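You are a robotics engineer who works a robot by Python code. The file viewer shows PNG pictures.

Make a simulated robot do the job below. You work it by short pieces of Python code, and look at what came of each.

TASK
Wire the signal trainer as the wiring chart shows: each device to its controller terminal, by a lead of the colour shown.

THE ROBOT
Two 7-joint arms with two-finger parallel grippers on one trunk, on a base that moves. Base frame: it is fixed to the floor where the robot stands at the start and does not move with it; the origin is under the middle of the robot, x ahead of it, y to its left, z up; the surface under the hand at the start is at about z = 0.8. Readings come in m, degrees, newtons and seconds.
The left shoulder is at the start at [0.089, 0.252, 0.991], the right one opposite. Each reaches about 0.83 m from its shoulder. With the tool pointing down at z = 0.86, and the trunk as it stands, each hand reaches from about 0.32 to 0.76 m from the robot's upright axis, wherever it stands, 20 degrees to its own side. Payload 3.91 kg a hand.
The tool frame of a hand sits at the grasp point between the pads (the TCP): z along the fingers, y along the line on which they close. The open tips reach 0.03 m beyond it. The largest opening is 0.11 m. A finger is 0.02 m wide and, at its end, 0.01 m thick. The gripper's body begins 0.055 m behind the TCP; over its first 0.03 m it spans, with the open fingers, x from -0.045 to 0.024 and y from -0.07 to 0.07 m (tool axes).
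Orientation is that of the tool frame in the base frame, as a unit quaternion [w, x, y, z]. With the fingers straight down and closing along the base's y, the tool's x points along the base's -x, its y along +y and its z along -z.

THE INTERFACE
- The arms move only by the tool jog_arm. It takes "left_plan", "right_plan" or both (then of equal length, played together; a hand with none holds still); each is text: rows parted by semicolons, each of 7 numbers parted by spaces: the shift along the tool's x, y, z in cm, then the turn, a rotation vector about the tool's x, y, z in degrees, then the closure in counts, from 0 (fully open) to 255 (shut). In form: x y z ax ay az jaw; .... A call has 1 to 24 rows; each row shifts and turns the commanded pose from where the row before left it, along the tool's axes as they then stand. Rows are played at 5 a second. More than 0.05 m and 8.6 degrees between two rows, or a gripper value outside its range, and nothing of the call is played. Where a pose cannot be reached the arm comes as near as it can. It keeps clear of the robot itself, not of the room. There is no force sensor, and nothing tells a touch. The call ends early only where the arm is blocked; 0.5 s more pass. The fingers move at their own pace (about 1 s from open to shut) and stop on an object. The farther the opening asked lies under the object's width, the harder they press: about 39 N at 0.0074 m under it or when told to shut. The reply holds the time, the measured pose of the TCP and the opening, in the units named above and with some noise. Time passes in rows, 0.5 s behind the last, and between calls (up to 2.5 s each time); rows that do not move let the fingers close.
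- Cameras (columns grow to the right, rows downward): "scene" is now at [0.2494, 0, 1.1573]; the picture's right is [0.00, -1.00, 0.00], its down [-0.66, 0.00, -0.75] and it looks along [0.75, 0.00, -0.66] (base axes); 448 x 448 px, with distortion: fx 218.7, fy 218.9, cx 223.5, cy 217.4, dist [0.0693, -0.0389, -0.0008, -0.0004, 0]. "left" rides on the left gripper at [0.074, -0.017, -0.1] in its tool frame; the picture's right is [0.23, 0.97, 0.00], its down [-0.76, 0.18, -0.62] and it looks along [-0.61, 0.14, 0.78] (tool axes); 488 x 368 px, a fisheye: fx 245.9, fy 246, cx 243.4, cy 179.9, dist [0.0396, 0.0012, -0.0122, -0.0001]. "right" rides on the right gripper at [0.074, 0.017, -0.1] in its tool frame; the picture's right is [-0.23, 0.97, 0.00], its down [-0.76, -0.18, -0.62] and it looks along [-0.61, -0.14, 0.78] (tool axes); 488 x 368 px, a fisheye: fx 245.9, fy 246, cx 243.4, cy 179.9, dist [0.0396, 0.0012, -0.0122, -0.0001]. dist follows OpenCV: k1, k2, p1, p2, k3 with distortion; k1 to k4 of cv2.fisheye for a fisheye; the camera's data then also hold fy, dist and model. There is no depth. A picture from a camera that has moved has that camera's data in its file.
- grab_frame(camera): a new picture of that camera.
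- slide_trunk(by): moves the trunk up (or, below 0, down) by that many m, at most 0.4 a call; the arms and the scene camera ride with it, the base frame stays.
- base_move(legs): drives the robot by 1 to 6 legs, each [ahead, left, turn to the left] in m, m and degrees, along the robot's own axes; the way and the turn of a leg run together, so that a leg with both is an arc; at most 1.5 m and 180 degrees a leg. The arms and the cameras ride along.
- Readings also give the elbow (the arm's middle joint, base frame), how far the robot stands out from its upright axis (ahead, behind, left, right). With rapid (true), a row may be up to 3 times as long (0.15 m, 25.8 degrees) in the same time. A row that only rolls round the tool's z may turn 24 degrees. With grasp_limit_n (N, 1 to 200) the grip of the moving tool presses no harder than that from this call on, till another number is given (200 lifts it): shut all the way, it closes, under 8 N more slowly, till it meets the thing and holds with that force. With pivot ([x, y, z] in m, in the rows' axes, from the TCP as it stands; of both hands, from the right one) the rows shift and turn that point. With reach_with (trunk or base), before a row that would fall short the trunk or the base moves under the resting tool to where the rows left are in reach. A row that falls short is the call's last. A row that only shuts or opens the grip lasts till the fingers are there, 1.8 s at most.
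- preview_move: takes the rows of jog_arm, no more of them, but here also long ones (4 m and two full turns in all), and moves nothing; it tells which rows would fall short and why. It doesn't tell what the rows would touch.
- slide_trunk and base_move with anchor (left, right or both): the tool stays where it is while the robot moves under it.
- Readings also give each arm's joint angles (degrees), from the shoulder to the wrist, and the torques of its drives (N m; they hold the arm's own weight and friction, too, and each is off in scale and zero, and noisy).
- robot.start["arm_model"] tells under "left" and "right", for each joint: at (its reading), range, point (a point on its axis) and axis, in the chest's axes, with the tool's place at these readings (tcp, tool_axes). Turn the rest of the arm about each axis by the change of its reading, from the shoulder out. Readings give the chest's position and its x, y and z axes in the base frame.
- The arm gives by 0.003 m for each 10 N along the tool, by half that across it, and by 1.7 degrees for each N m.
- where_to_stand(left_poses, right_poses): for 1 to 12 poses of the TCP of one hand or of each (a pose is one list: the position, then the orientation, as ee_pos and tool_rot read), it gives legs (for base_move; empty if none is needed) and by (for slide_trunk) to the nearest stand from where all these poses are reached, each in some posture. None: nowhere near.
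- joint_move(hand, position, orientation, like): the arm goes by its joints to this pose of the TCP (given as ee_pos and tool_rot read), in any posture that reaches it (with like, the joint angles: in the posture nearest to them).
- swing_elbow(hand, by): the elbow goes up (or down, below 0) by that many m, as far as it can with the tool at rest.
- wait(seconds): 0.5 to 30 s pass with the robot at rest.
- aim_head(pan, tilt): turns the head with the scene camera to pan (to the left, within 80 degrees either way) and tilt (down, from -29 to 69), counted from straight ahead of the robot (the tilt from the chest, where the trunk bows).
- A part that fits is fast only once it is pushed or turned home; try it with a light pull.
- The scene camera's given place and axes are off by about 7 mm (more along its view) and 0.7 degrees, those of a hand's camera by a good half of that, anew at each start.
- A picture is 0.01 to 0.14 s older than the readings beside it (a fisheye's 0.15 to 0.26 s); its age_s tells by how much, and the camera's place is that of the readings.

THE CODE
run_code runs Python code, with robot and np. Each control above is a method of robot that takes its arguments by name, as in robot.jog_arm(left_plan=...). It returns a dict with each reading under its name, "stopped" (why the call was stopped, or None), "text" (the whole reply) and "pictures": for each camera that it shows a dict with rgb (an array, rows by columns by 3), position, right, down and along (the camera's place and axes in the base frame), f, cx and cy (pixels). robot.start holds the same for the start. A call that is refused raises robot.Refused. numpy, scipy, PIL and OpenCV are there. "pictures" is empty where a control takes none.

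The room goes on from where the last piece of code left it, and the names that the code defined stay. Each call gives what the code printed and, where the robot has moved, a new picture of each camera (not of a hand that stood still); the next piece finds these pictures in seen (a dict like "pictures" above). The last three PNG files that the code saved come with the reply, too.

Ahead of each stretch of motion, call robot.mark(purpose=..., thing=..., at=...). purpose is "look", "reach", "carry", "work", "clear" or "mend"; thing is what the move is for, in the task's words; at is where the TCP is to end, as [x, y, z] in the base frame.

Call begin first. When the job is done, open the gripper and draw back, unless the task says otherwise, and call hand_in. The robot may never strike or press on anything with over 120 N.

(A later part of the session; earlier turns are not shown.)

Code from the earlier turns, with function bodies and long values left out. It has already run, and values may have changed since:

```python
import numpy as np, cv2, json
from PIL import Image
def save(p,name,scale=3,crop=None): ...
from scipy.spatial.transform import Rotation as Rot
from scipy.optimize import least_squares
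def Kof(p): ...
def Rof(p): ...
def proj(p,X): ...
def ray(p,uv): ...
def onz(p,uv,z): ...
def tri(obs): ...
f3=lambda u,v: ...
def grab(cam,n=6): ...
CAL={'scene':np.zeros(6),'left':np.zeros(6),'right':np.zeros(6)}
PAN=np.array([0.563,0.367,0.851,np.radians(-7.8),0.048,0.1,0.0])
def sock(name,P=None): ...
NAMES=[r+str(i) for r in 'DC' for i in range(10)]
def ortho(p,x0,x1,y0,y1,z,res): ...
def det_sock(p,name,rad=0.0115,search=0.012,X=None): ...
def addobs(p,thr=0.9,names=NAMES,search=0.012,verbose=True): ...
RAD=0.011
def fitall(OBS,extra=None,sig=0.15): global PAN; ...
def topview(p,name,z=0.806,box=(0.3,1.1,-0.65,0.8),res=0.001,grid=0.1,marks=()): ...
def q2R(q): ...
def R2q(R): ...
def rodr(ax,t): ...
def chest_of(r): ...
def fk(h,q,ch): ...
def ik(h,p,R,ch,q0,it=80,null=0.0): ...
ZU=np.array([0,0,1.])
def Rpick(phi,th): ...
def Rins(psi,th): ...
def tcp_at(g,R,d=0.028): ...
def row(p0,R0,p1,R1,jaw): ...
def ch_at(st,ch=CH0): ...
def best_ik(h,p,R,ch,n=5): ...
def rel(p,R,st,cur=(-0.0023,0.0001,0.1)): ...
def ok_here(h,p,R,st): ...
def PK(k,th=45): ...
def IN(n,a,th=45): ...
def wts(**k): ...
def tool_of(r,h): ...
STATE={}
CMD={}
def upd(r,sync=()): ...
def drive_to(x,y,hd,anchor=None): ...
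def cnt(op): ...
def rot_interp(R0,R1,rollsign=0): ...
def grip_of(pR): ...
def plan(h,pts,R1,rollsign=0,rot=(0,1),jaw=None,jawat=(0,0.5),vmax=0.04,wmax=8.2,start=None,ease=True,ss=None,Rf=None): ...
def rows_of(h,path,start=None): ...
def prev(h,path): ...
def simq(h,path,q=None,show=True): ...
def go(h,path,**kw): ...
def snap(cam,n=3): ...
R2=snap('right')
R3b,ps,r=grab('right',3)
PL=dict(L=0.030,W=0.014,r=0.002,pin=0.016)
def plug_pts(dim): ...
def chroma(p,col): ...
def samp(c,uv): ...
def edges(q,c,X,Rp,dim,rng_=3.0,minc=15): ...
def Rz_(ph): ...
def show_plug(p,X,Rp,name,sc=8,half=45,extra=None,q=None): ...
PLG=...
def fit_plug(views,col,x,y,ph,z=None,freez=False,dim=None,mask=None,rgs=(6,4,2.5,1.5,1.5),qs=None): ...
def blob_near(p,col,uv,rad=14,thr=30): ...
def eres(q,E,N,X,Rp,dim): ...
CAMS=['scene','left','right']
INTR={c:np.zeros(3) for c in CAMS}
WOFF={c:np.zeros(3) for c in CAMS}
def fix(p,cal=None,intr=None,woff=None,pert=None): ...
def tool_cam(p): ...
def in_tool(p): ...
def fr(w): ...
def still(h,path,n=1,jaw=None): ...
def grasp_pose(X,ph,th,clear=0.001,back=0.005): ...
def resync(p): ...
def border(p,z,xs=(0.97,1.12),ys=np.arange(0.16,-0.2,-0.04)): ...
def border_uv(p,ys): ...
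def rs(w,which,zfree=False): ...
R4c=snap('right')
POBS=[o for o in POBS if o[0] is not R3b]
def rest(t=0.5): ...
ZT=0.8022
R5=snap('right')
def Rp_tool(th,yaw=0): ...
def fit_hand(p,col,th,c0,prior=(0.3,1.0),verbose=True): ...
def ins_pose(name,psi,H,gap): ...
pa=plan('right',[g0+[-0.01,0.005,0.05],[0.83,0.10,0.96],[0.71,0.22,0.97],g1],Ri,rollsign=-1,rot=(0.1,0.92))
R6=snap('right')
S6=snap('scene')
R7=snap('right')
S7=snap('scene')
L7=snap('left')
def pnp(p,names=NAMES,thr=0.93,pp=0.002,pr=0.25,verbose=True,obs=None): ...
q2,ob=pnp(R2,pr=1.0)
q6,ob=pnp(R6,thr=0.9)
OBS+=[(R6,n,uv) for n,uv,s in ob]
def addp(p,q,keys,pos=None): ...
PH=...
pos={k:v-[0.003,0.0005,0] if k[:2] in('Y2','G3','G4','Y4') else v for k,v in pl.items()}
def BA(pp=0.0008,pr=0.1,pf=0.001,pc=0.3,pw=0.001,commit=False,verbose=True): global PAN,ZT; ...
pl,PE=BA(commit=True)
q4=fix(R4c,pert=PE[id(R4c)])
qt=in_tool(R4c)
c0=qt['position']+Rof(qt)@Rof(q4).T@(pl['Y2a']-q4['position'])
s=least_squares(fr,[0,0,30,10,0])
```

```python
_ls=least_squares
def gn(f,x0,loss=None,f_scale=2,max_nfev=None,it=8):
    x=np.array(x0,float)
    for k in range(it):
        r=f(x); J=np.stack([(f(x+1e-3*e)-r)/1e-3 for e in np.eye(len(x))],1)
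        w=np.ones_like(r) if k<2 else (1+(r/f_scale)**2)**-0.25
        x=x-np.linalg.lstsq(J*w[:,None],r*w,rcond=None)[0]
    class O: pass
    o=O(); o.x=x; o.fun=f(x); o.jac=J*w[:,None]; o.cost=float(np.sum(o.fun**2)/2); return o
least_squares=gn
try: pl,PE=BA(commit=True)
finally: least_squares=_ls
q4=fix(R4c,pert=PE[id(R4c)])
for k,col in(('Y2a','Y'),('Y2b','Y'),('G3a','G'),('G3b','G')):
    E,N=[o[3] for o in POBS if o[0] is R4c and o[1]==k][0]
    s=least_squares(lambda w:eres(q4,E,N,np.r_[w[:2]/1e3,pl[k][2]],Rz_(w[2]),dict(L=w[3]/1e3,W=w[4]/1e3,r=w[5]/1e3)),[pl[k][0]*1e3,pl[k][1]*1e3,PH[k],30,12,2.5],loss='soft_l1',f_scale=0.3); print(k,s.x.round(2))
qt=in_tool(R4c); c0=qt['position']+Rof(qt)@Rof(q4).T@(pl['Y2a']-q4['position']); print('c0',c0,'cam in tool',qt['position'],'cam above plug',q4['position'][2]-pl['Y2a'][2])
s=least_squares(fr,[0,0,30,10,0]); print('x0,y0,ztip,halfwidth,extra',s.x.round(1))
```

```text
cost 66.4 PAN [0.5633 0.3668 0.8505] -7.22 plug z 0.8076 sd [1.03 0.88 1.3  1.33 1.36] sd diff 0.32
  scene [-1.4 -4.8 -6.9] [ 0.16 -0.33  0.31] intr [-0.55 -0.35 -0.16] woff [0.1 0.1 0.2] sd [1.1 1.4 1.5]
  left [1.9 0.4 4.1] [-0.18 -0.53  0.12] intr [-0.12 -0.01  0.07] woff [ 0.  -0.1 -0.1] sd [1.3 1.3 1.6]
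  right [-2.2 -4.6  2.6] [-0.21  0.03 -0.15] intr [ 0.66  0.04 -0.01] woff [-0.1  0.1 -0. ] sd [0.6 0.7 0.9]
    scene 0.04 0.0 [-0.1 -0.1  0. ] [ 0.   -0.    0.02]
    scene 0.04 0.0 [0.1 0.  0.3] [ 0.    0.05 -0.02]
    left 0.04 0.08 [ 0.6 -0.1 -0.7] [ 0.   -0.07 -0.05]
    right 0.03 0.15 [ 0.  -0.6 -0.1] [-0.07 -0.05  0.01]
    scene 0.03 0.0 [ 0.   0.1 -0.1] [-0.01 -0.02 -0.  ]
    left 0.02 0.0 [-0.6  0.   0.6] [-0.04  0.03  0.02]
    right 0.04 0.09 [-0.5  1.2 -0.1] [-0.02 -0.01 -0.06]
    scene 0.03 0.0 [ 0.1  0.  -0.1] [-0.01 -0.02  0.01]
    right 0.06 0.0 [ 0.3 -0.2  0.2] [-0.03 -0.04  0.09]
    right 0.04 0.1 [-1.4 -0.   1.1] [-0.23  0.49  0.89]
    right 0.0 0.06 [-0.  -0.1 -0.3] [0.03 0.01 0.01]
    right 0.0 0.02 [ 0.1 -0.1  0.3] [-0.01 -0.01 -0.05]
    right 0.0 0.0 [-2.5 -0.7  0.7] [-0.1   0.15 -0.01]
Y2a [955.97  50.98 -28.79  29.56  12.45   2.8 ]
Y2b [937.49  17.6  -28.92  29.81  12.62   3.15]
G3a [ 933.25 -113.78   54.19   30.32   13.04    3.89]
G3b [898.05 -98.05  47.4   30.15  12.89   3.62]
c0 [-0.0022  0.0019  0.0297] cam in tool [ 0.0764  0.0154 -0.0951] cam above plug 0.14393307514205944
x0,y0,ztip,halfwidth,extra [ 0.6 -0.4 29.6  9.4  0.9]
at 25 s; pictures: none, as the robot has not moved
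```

```python
PL.update(L=0.0297,W=0.0125,r=0.0029,pin=0.0145); ZT=0.8076-PL['W']/2
c0=np.array([-0.0022,-0.0004,0.0295])
H7=fit_hand(R7,'Y',45,c0,prior=(0.2,0.15)); fit_hand(R7,'Y',45,c0,prior=(10,0.15)); fit_hand(R6,'Y',45,c0,prior=(10,0.15)); fit_hand(R5,'Y',45,c0,prior=(10,0.15))
def true_tool(p,q):
    qt=in_tool(p); R=Rof(q)@Rof(qt).T; return q['position']-R@qt['position'],R
def pin_state(p,H,name,verbose=True,q=None):
    if q is None: q,ob=pnp(p,verbose=verbose)
    pt,Rt=true_tool(p,q); c,Rp=H; tip=pt+Rt@(c+Rp[:,0]*(PL['L']/2+PL['pin'])); a=Rt@Rp[:,0]; d=tip-sock(name)
    hd=Rt[:,2]*[1,1,0]; hd/=np.linalg.norm(hd); lt=np.cross(ZU,hd)
    if verbose: print(name,'tip offset mm: ahead %.1f left %.1f up %.1f'%(d@hd*1e3,d@lt*1e3,d[2]*1e3),' lean deg: ahead %.1f left %.1f'%(np.degrees(a@hd),np.degrees(a@lt)))
    return d,a,q,(pt,Rt)
def corr_pose(h,d,a,H,gap,turn=True):
    """commanded pose that takes the pin tip from offset d to gap above the mouth, upright"""
    p,R=CMD[h]; tipl=H[0]+H[1][:,0]*(PL['L']/2+PL['pin']); tip=p+R@tipl
    R1=Rot.from_rotvec(np.cross(a,-ZU)).as_matrix()@R if turn else R
    return tip-d+ZU*gap-R1@tipl,R1
def show_ins(p,H,name,q,file='a.png',half=60,sc=8):
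    pt,Rt=true_tool(p,q); return show_plug(p,pt+Rt@H[0]+Rt@H[1][:,0]*0.0,Rt@H[1],file,half=half+10,sc=sc-1,extra=np.array([sock(name),pt+Rt@(H[0]+H[1][:,0]*(PL['L']/2+PL['pin']))]),q=q)
d,a,q,_=pin_state(R7,H7,'C2')
p1,R1_=corr_pose('right',d,a,H7,0.003); g1=grip_of((p1,R1_))
go('right',plan('right',[g1+[0,0,0.006],g1],R1_,vmax=0.01)); rest()
R8=snap('right'); H8=fit_hand(R8,'Y',45,c0,prior=(0.2,0.15)); d,a,q,_=pin_state(R8,H8,'C2'); show_ins(R8,H8,'C2',q); save(snap('scene'),'b.png',6,(40,140,240,260))
```

```text
in hand: along, across, up, yaw [ 0.28  0.08  0.04 -0.42] n 94 rms 0.26
in hand: along, across, up, yaw [-0.16 -0.14  1.37 -0.23] n 95 rms 0.26
in hand: along, across, up, yaw [-1.56 -0.49  4.6  -1.34] n 94 rms 0.44
in hand: along, across, up, yaw [-0.06  0.3   0.54 -0.69] n 94 rms 0.21
pnp right ['D0', 'D1', 'C0', 'C1', 'C2', 'C3', 'C4'] shift [ 0.3 -0.2  0.2] turn [-0.02 -0.04  0.09] rms px 0.06
C2 tip offset mm: ahead 5.1 left -1.2 up 23.9  lean deg: ahead -0.1 left -1.0
t 25.6 tcp [0.6311 0.2456 0.9016] err mm [-0.3  1.2 -0.8] deg [-0.2 -0.   0. ] open 0.0117 q [145.8, 35.3, -104.6, 116.5, -120.9, 63.0, -105.2] stop None
in hand: along, across, up, yaw [ 0.26  0.12  0.05 -0.07] n 94 rms 0.24
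pnp right ['D0', 'D1', 'C0', 'C1', 'C2', 'C3', 'C4'] shift [ 0.9  0.7 -1.3] turn [ 0.09 -0.04  0.05] rms px 0.05
C2 tip offset mm: ahead -1.7 left 1.1 up 3.2  lean deg: ahead 0.0 left -0.6
at 26 s; pictures: scene, right, a.png, b.png
```

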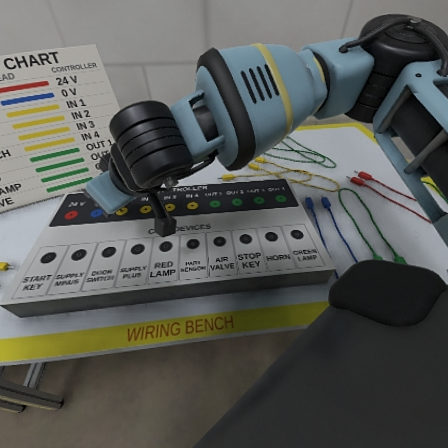

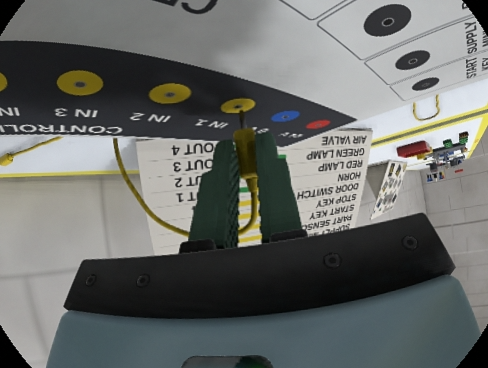

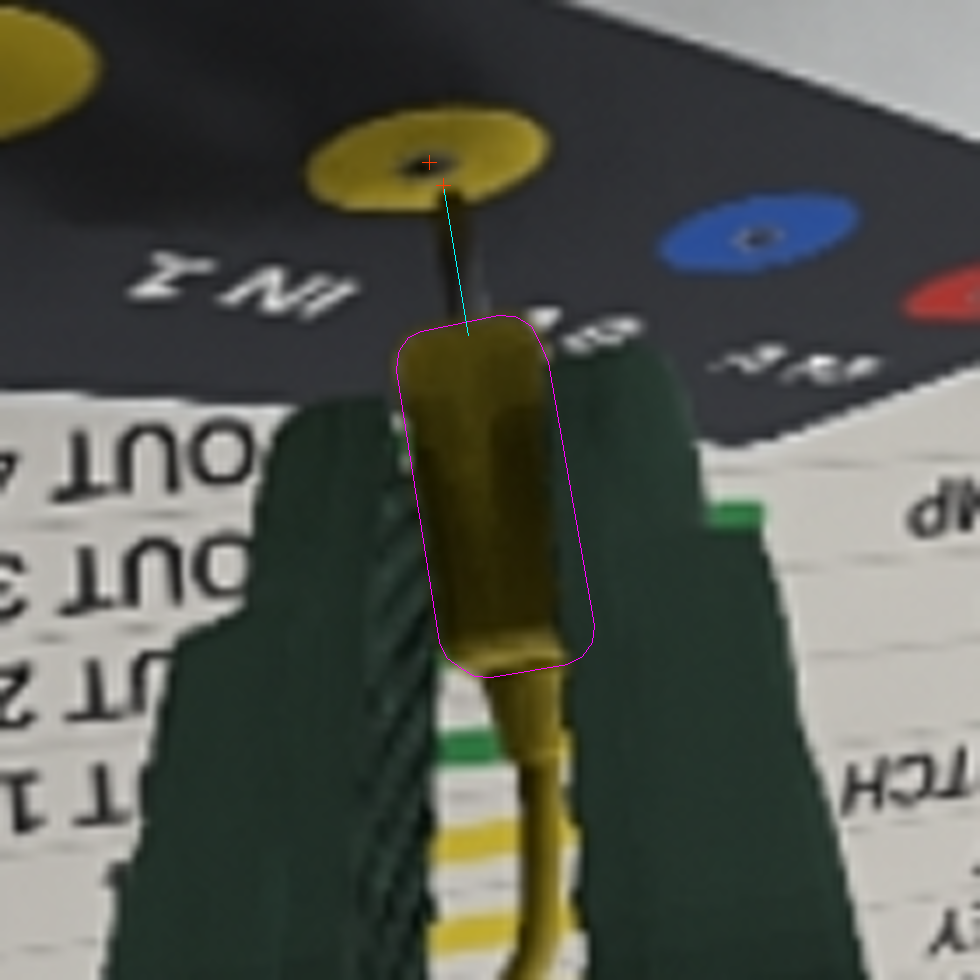

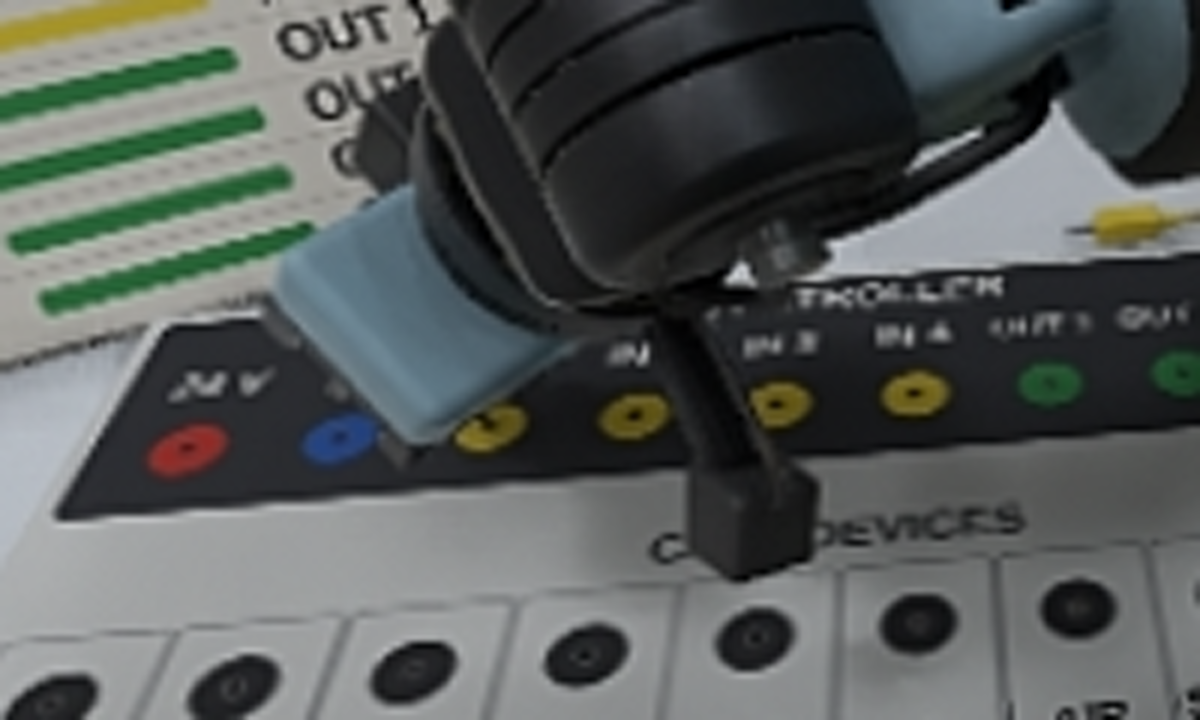

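```python
print(STATE['right_ee_pos'],STATE['right_joint angles'])
rest(1.0); print(STATE['right_ee_pos'],STATE['right_joint angles'],STATE['right_joint torques'])
R9=snap('right'); H9=fit_hand(R9,'Y',45,c0,prior=(0.2,0.15)); d,a,q,_=pin_state(R9,H9,'C2')
print(R7['r']['right_ee_pos'],R7['r']['chest position'],STATE['chest position'])
Sx=snap('scene',6); qs,ob=pnp(Sx,thr=0.94); pt,Rt=true_tool(R9,q); tip=sock('C2')+d
im=show_plug(Sx,pt+Rt@H9[0],Rt@H9[1],'a.png',sc=24,half=20,extra=np.array([sock('C2'),tip]),q=qs)
```

```text
[0.6311, 0.2455, 0.9017] [145.8, 35.3, -104.5, 116.5, -120.9, 63.0, -105.2]
[0.6311, 0.2455, 0.9018] [145.8, 35.3, -104.5, 116.5, -120.8, 63.0, -105.2] [15.67, -0.79, 8.26, -1.57, -0.54, -0.26, -0.02]
in hand: along, across, up, yaw [ 0.27  0.12  0.05 -0.07] n 95 rms 0.24
pnp right ['D0', 'D1', 'C0', 'C1', 'C2', 'C3', 'C4'] shift [ 1.1  0.6 -1.2] turn [ 0.09 -0.03  0.04] rms px 0.06
C2 tip offset mm: ahead -1.7 left 1.0 up 3.3  lean deg: ahead -0.0 left -0.6
[0.6384, 0.2508, 0.9228] [0.1291, 0.1181, 1.0041] [0.1301, 0.1169, 1.0026]
pnp scene ['D0', 'D1', 'D2', 'D3', 'D4', 'D5', 'D6', 'D7', 'D8', 'D9', 'C0', 'C1', 'C3', 'C5', 'C6', 'C7', 'C8', 'C9'] shift [ 0.1 -0.   0. ] turn [ 0.    0.01 -0.  ] rms px 0.05
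at 27 s; pictures: scene, a.png
```

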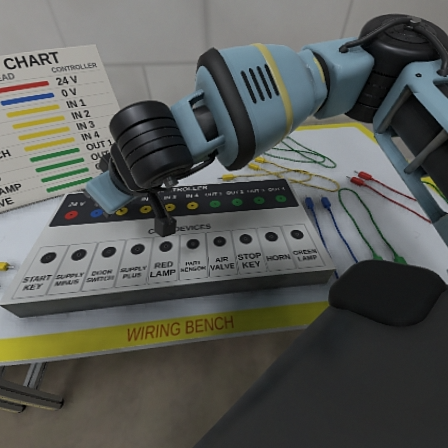

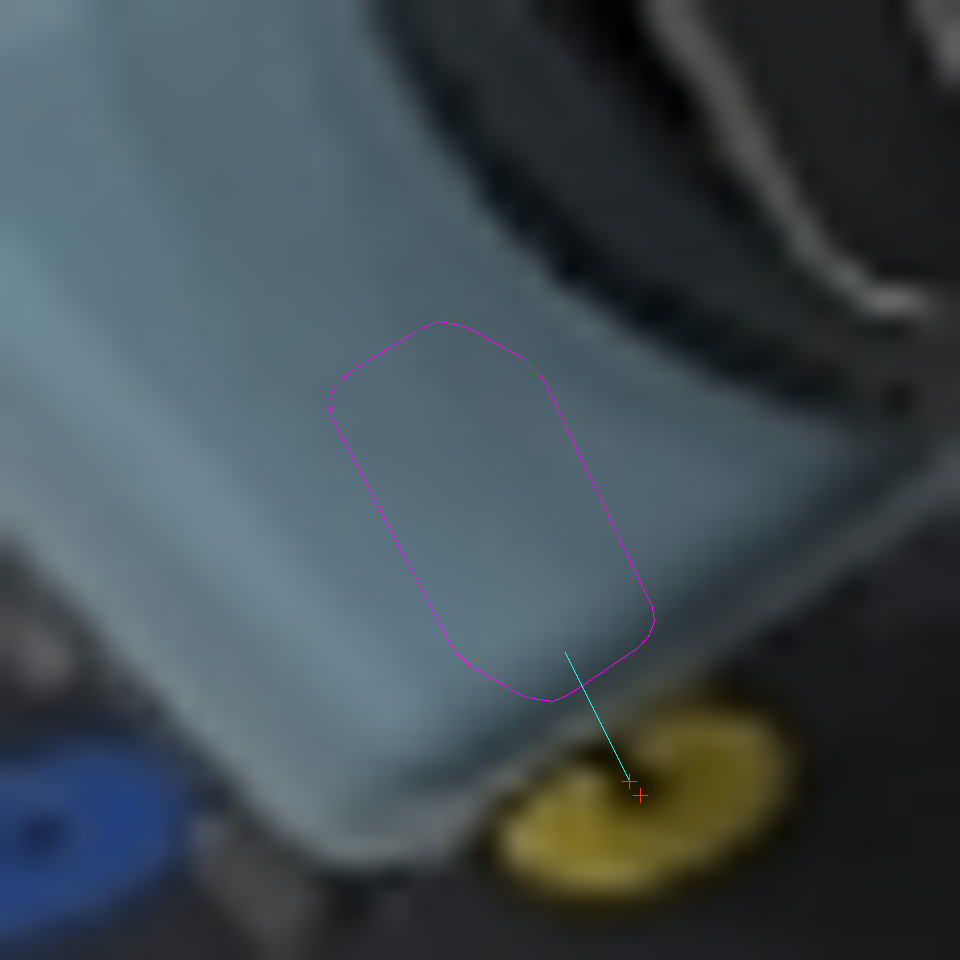

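```python
def pin_profile(p,H,ss=(0.004,0.007,0.010)):
    q=in_tool(p); c,Rp=H; g=p['rgbf'].mean(2); ys=np.arange(-5,5.01,0.5)/1e3; out=[]
    for s_ in ss: out.append(samp(g,proj(q,c+Rp[:,0]*(PL['L']/2+s_)+ys[:,None]*np.array([0,1,0]))))
    xs=np.arange(10,19,0.5)/1e3
    return np.array(out).round().astype(int), samp(g,proj(q,c+Rp[:,0]*(PL['L']/2+xs[:,None])+[0,0.0004,0])).round().astype(int)
Hn=(c0+Rp_tool(45)@[0.00027,0,0],Rp_tool(45))
print(np.arange(-5,5.01,0.5))
for p in(R5,R6,R7,R9):
    a_,b_=pin_profile(p,Hn); print(a_); print('along',b_)
print(H9[0],H9[1][:,0])
```

```text
[-5.  -4.5 -4.  -3.5 -3.  -2.5 -2.  -1.5 -1.  -0.5  0.   0.5  1.   1.5  2.   2.5  3.   3.5  4.   4.5  5. ]
[[141 140 141 144 148 144 132 114  90  92  92  91  91  92  99 100  98 101 105 113 123]
 [154 153 152 153 156 159 142 118  99  98 100 100 102 110 122 128 133 135 134 137 145]
 [161 159 161 163 168 170 156 136 119 110 109 105 101 111 134 157 155 150 147 148 150]]
along [106 106 106 105 103 103 106 129 154 175 179 179 179 180 180 181 181 181]
[[208 207 207 207 209 212 198 153  68  72  81  89  97 122 179 204 206 205 205 205 205]
 [208 208 208 209 210 213 192 153 109  78  86  93 107 131 166 200 209 206 205 205 205]
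 [209 209 210 209 210 211 204 165 125 101 106 109 110 129 166 204 206 205 205 205 204]]
along [108 110 111 110 108 106 106 134 170 201 209 209 208 208 208 208 208 208]
[[183 182 182 182 185 187 175 137  67  69  75  81  89 112 163 191 199 201 195 169 136]
 [189 191 187 179 158 145 121  93  70  63  72  80  87  90  82  58  51  53  54  54  55]
 [ 52  53  53  53  54  54  53  54  58  62  63  69  75  75  68  55  52  53  53  54  54]]
along [68 65 64 63 61 60 59 58 56 53 52 52 52 52 52 52 51 51]
[[51 51 51 51 51 50 47 38 26 33 43 53 60 63 59 53 51 51 51 52 52]
 [49 49 49 49 49 50 43 33 23 19 26 33 41 49 53 49 48 48 48 49 49]
 [46 46 46 46 46 47 44 37 30 26 28 28 31 36 41 45 45 45 45 45 46]]
along [28 28 28 27 24 23 24 43 68 91 95 80 61 44 52 62 71 74]
[-0.002  -0.0005  0.0297] [0.7071 0.0012 0.7071]
at 27 s; pictures: none, as the robot has not moved
```

```python
PL['pin']=0.014; YH={'right':-0.00025,'left':0.0}
def hand_plug(p,col,th,c0,verbose=True):
    c,Rp=fit_hand(p,col,th,c0,prior=(0.1,0.1),verbose=verbose); c=c.copy(); c[1]=YH[p['cam']]; return c,Rp_tool(th)
H9=hand_plug(R9,'Y',45,c0); d,a,q,_=pin_state(R9,H9,'C2')
robot.mark(purpose='work',thing='push yellow plug into IN 1',at=[float(v) for v in corr_pose('right',d,a,H9,-0.014)[0]])
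pA=corr_pose('right',d,a,H9,0.0025); pB=corr_pose('right',d,a,H9,0.0); pC=corr_pose('right',d,a,H9,-0.003)
go('right',[(*pA,255),(*pB,255),(*pC,255)]); rest(); print(STATE['right_joint torques'])
R10=snap('right'); H10=hand_plug(R10,'Y',45,c0); d,a,q,_=pin_state(R10,H10,'C2'); show_ins(R10,H10,'C2',q)
```

```text
in hand: along, across, up, yaw [ 0.28  0.13  0.01 -0.03] n 94 rms 0.24
pnp right ['D0', 'D1', 'C0', 'C1', 'C2', 'C3', 'C4'] shift [ 1.1  0.6 -1.2] turn [ 0.09 -0.03  0.04] rms px 0.06
C2 tip offset mm: ahead -1.6 left 1.2 up 3.8  lean deg: ahead -0.0 left -0.6
t 28.0 tcp [0.6337 0.2449 0.8969] err mm [-0.1  0.7  1.3] deg [-0.1 -0.2  0. ] open 0.0117 q [144.9, 35.8, -104.7, 116.3, -122.0, 61.9, -105.0] stop None
[13.79, -0.97, 6.37, -1.38, -0.12, -0.09, 0.01]
in hand: along, across, up, yaw [ 0.28  0.17  0.02 -0.01] n 95 rms 0.27
pnp right ['D0', 'D1', 'D2', 'C0', 'C1', 'C2', 'C3', 'C4'] shift [1.  0.7 0.2] turn [ 0.06 -0.04 -0.01] rms px 0.1
C2 tip offset mm: ahead 0.7 left -0.6 up -1.1  lean deg: ahead 0.3 left 0.0
at 29 s; pictures: scene, right, a.png
```

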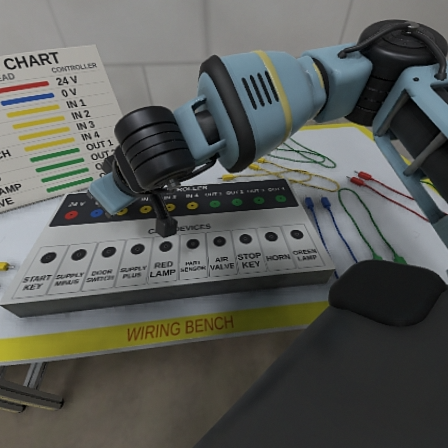

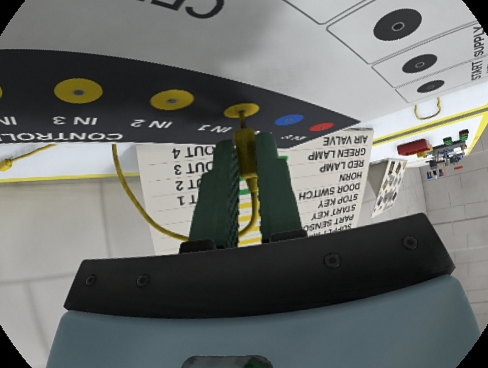

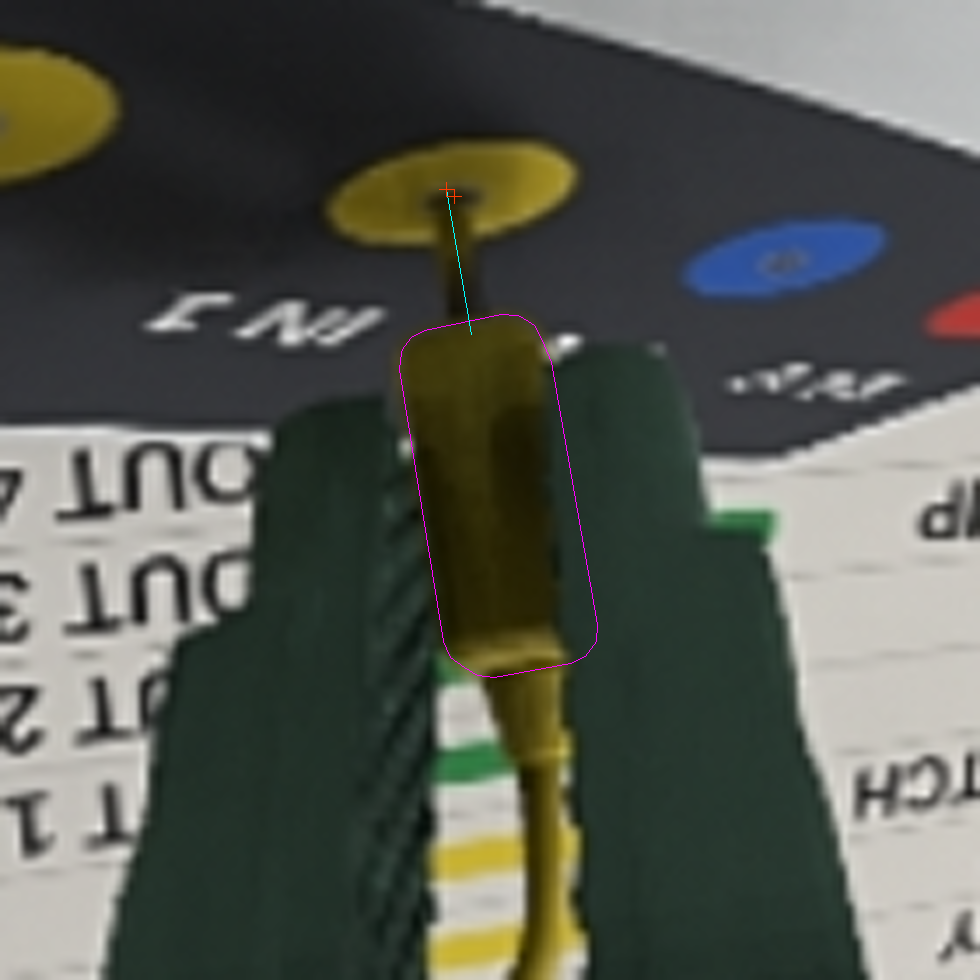

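```python
def tq(): return np.array(STATE['right_joint torques'])
def force(h,t0,t1=None,r=None):
    r=STATE if r is None else r; pp,RR,P,A=fk(h,np.array(r[h+'_joint angles']),chest_of(r)); g=pp+RR[:,2]*0.04
    J=np.cross(A,g-P); dt=np.array(r[h+'_joint torques'] if t1 is None else t1)-t0; w=1/np.array([.6,.5,.4,.3,.08,.06,.05])
    return -np.linalg.lstsq(J*w[:,None],dt*w,rcond=None)[0]
T0=np.array(R9['r']['right_joint torques']); print('force',force('right',T0).round(1))
p,R=CMD['right']; dl=-d*[1,1,0]
go('right',[(p+dl+[0,0,-0.001],R,255),(p+dl+[0,0,-0.003],R,255),(p+dl+[0,0,-0.005],R,255)]); rest(); print('force',force('right',T0).round(1))
R11=snap('right'); H11=hand_plug(R11,'Y',45,c0); d,a,q,_=pin_state(R11,H11,'C2'); show_ins(R11,H11,'C2',q)
```

```text
force [-0.8 -0.5  4.1]
t 29.5 tcp [0.634  0.2459 0.8916] err mm [1.2 1.7 1. ] deg [-0.2 -0.1 -0. ] open 0.0117 q [144.4, 35.6, -104.9, 116.4, -122.6, 62.2, -104.5] stop None
force [-0.9 -2.2  2.4]
in hand: along, across, up, yaw [ 0.21  0.31  0.03 -0.02] n 90 rms 0.41
pnp right ['D0', 'D1', 'D2', 'C0', 'C1', 'C3', 'C4'] shift [0.6 0.6 0. ] turn [ 0.09 -0.06 -0.01] rms px 0.05
C2 tip offset mm: ahead -0.3 left -0.0 up -6.2  lean deg: ahead 0.1 left -0.1
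at 30 s; pictures: scene, right, a.png
```

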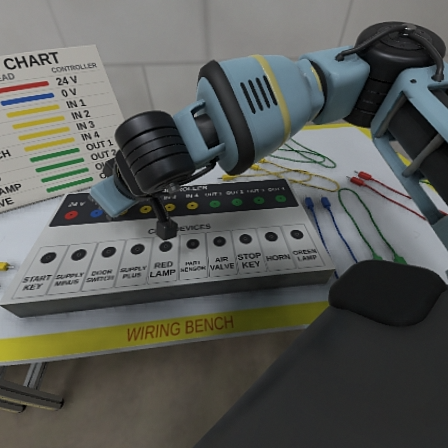

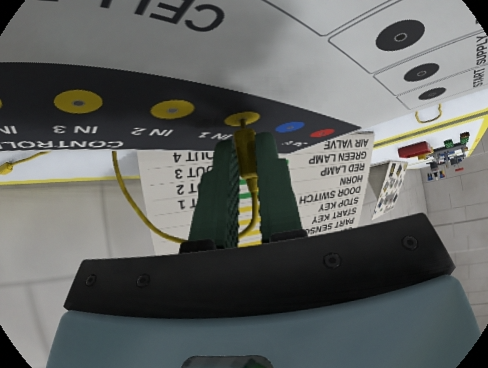

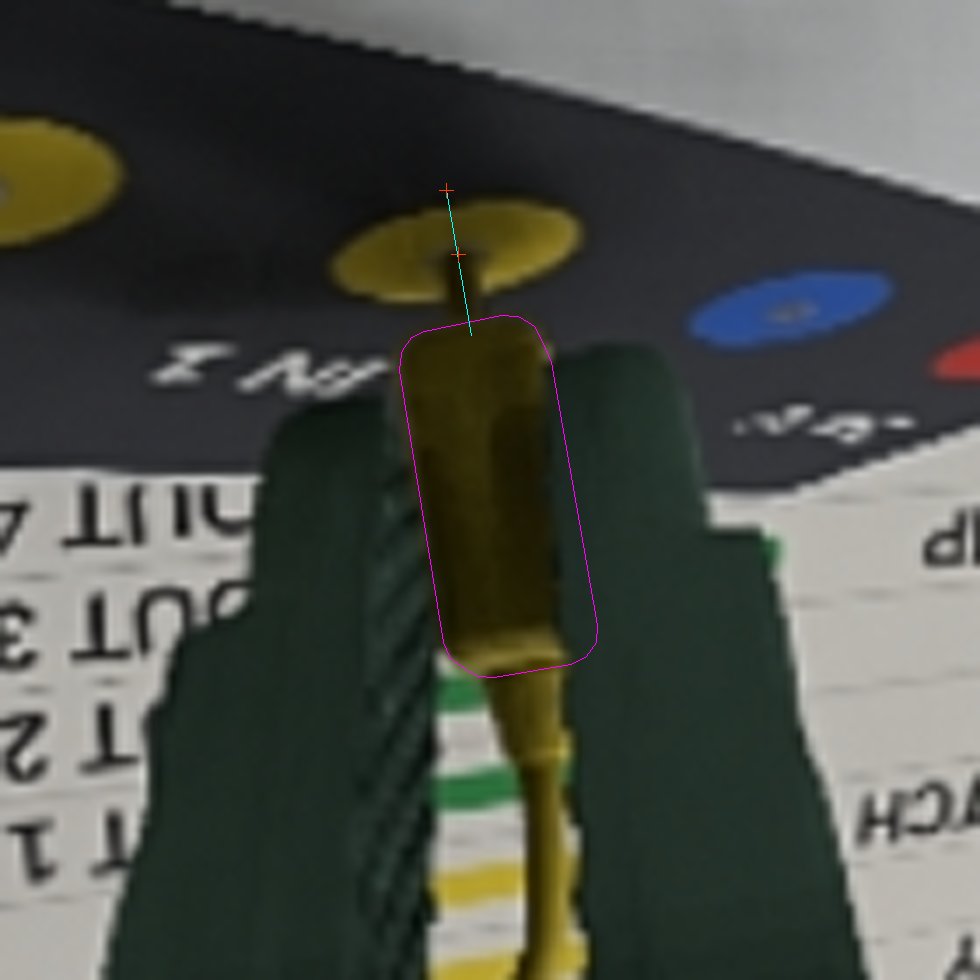

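```python
p,R=CMD['right']
go('right',[(p+[0,0,-z],R,255) for z in(0.004,0.008,0.0105)]); rest(); print('force',force('right',T0).round(1))
R12=snap('right'); H12=hand_plug(R12,'Y',45,c0); d,a,q,_=pin_state(R12,H11,'C2'); show_ins(R12,H11,'C2',q)
```

```text
t 30.8 tcp [0.6342 0.2462 0.8847] err mm [1.4 2.  4.6] deg [-0.  -0.4  0. ] open 0.0117 q [143.3, 35.7, -105.2, 116.7, -124.5, 61.8, -103.7] stop None
force [-2.4 -2.5  8.5]
in hand: along, across, up, yaw [2.99 0.58 0.02 0.01] n 78 rms 0.59
pnp right ['D0', 'D1', 'D2', 'C1', 'C3', 'C4'] shift [ 1.1  1.3 -0.6] turn [ 0.08 -0.04 -0.05] rms px 0.08
C2 tip offset mm: ahead -0.2 left 0.0 up -13.8  lean deg: ahead 0.5 left -0.0
at 31 s; pictures: scene, right, a.png
```

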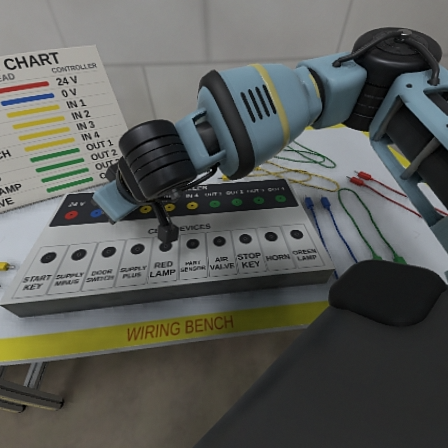

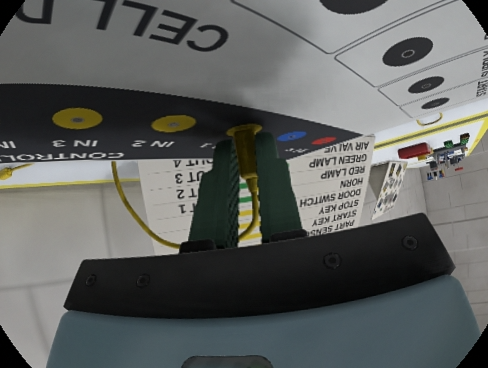

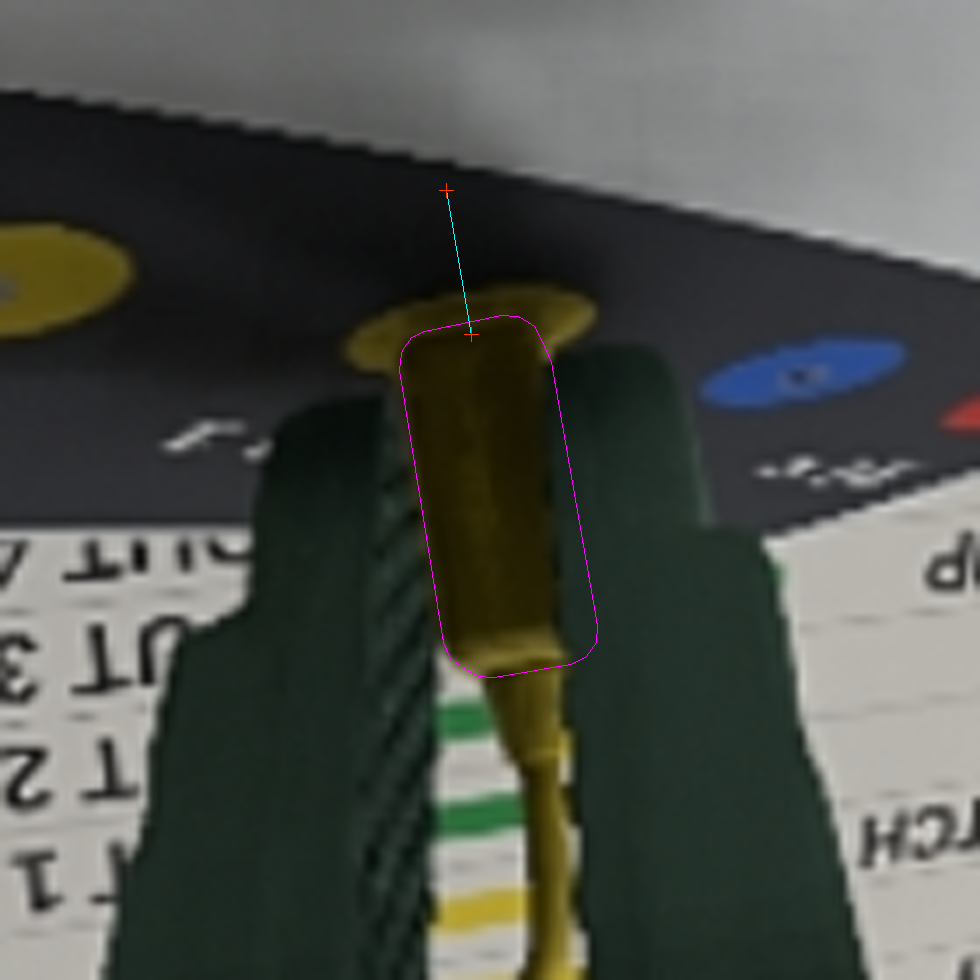

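```python
p,R=CMD['right']
go('right',[(p+[0,0,-0.0035],R,255)]); rest(); print('force',force('right',T0).round(1))
R13=snap('right'); d,a,q,_=pin_state(R13,H11,'C2')
robot.mark(purpose='work',thing='light pull on yellow plug in IN 1',at=[float(v) for v in p+[0,0,0.007]])
go('right',[(p+[0,0,0.002],R,255),(p+[0,0,0.007],R,255)]); rest(); print('force',force('right',T0).round(1))
R14=snap('right'); d,a,q,_=pin_state(R14,H11,'C2'); show_ins(R14,H11,'C2',q)
```

```text
t 31.7 tcp [0.6341 0.246  0.8845] err mm [1.3 1.8 7.9] deg [ 0.3 -0.7  0.2] open 0.0117 q [143.2, 35.8, -105.2, 116.9, -125.0, 61.8, -103.4] stop None
force [-1.8 -1.3 13.4]
pnp right ['D0', 'D1', 'D2', 'C1', 'C3', 'C4'] shift [0.3 0.6 0.1] turn [ 0.08 -0.03 -0.06] rms px 0.08
C2 tip offset mm: ahead -0.1 left 0.0 up -13.8  lean deg: ahead 0.9 left -0.0
t 32.9 tcp [0.6345 0.2466 0.885 ] err mm [ 1.7  2.4 -2.1] deg [-0.5  0.2 -0.1] open 0.0117 q [143.5, 35.5, -105.0, 116.4, -123.3, 62.2, -104.2] stop None
force [-0.1 -1.8 -5.2]
pnp right ['D0', 'D1', 'D2', 'C1', 'C3', 'C4'] shift [ 0.8 -0.7  1. ] turn [ 0.05 -0.03 -0.03] rms px 0.07
C2 tip offset mm: ahead -0.3 left 0.1 up -13.7  lean deg: ahead -0.3 left -0.1
at 33 s; pictures: scene, a.png
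```

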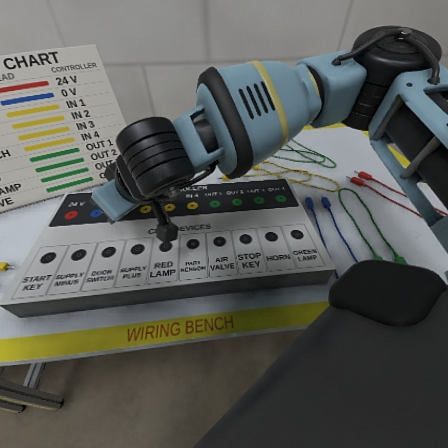

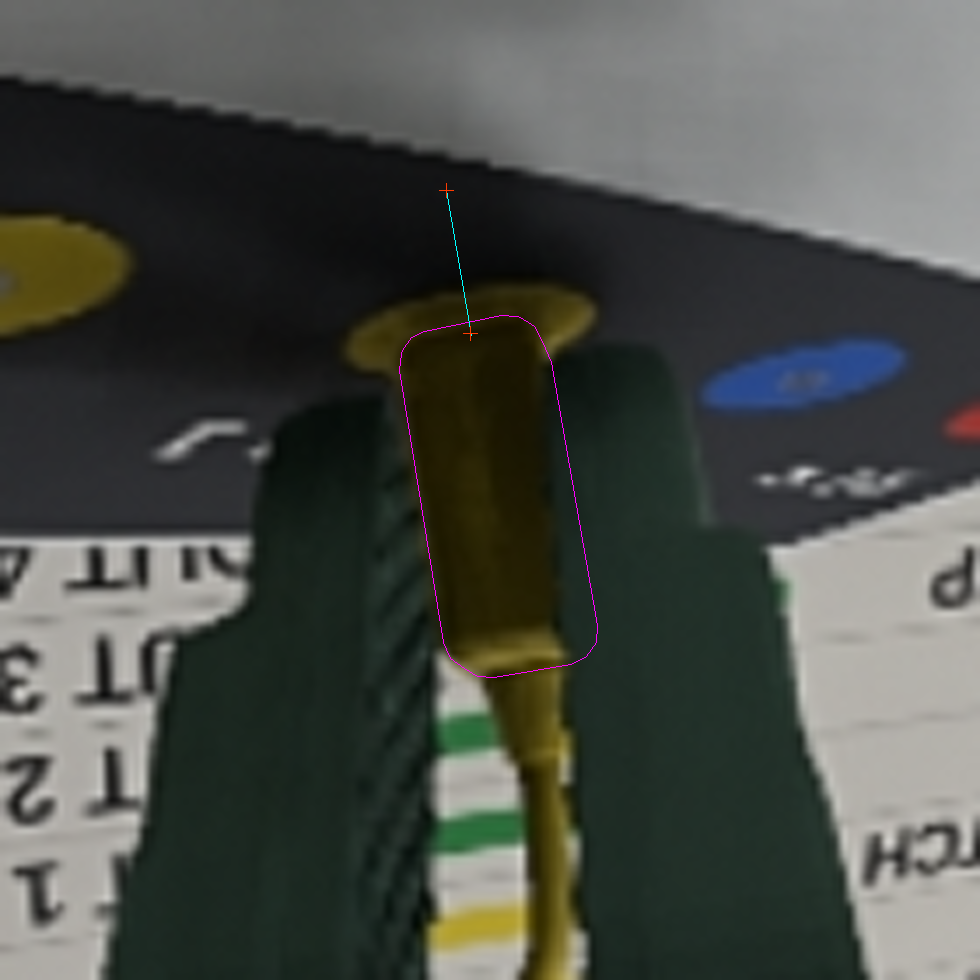

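```python
def boxlines(im,q,pt,Rt,b,col,sc,org):
    for ax in range(3):
        o=[i for i in range(3) if i!=ax]
        for i in(0,1):
            for j in(0,1):
                P=np.zeros((12,3)); P[:,ax]=np.linspace(b[ax][0],b[ax][1],12); P[:,o[0]]=b[o[0]][i]; P[:,o[1]]=b[o[1]][j]
                cv2.polylines(im,[np.round((proj(q,pt+P@Rt.T)-org+.5)*sc-.5).astype(np.int32)],False,col,1)
def overlay(p,pt,Rt,crop,sc):
    im=cv2.resize(p['rgb'][crop[1]:crop[3],crop[0]:crop[2]],None,fx=sc,fy=sc,interpolation=cv2.INTER_CUBIC); im=np.clip(im*1.3,0,255).astype(np.uint8)
    boxlines(im,fix(p),pt,Rt,[(-0.024,0.024),(-0.06,0.06),(-0.085,-0.055)],(255,0,255),sc,crop[:2]); boxlines(im,fix(p),pt,Rt,[(-0.045,-0.024),(-0.025,0.025),(-0.085,-0.055)],(0,255,0),sc,crop[:2]); return im
Image.fromarray(overlay(S6,*tool_cam(R6),(70,20,220,150),8)).save('a.png')
Image.fromarray(overlay(S7,*tool_cam(R7),(60,100,200,240),8)).save('b.png')
Image.fromarray(overlay(snap('left'),*tool_cam(R14),(0,60,160,220),7)).save('c.png')
```

```text
at 33 s; pictures: a.png, b.png, c.png
```

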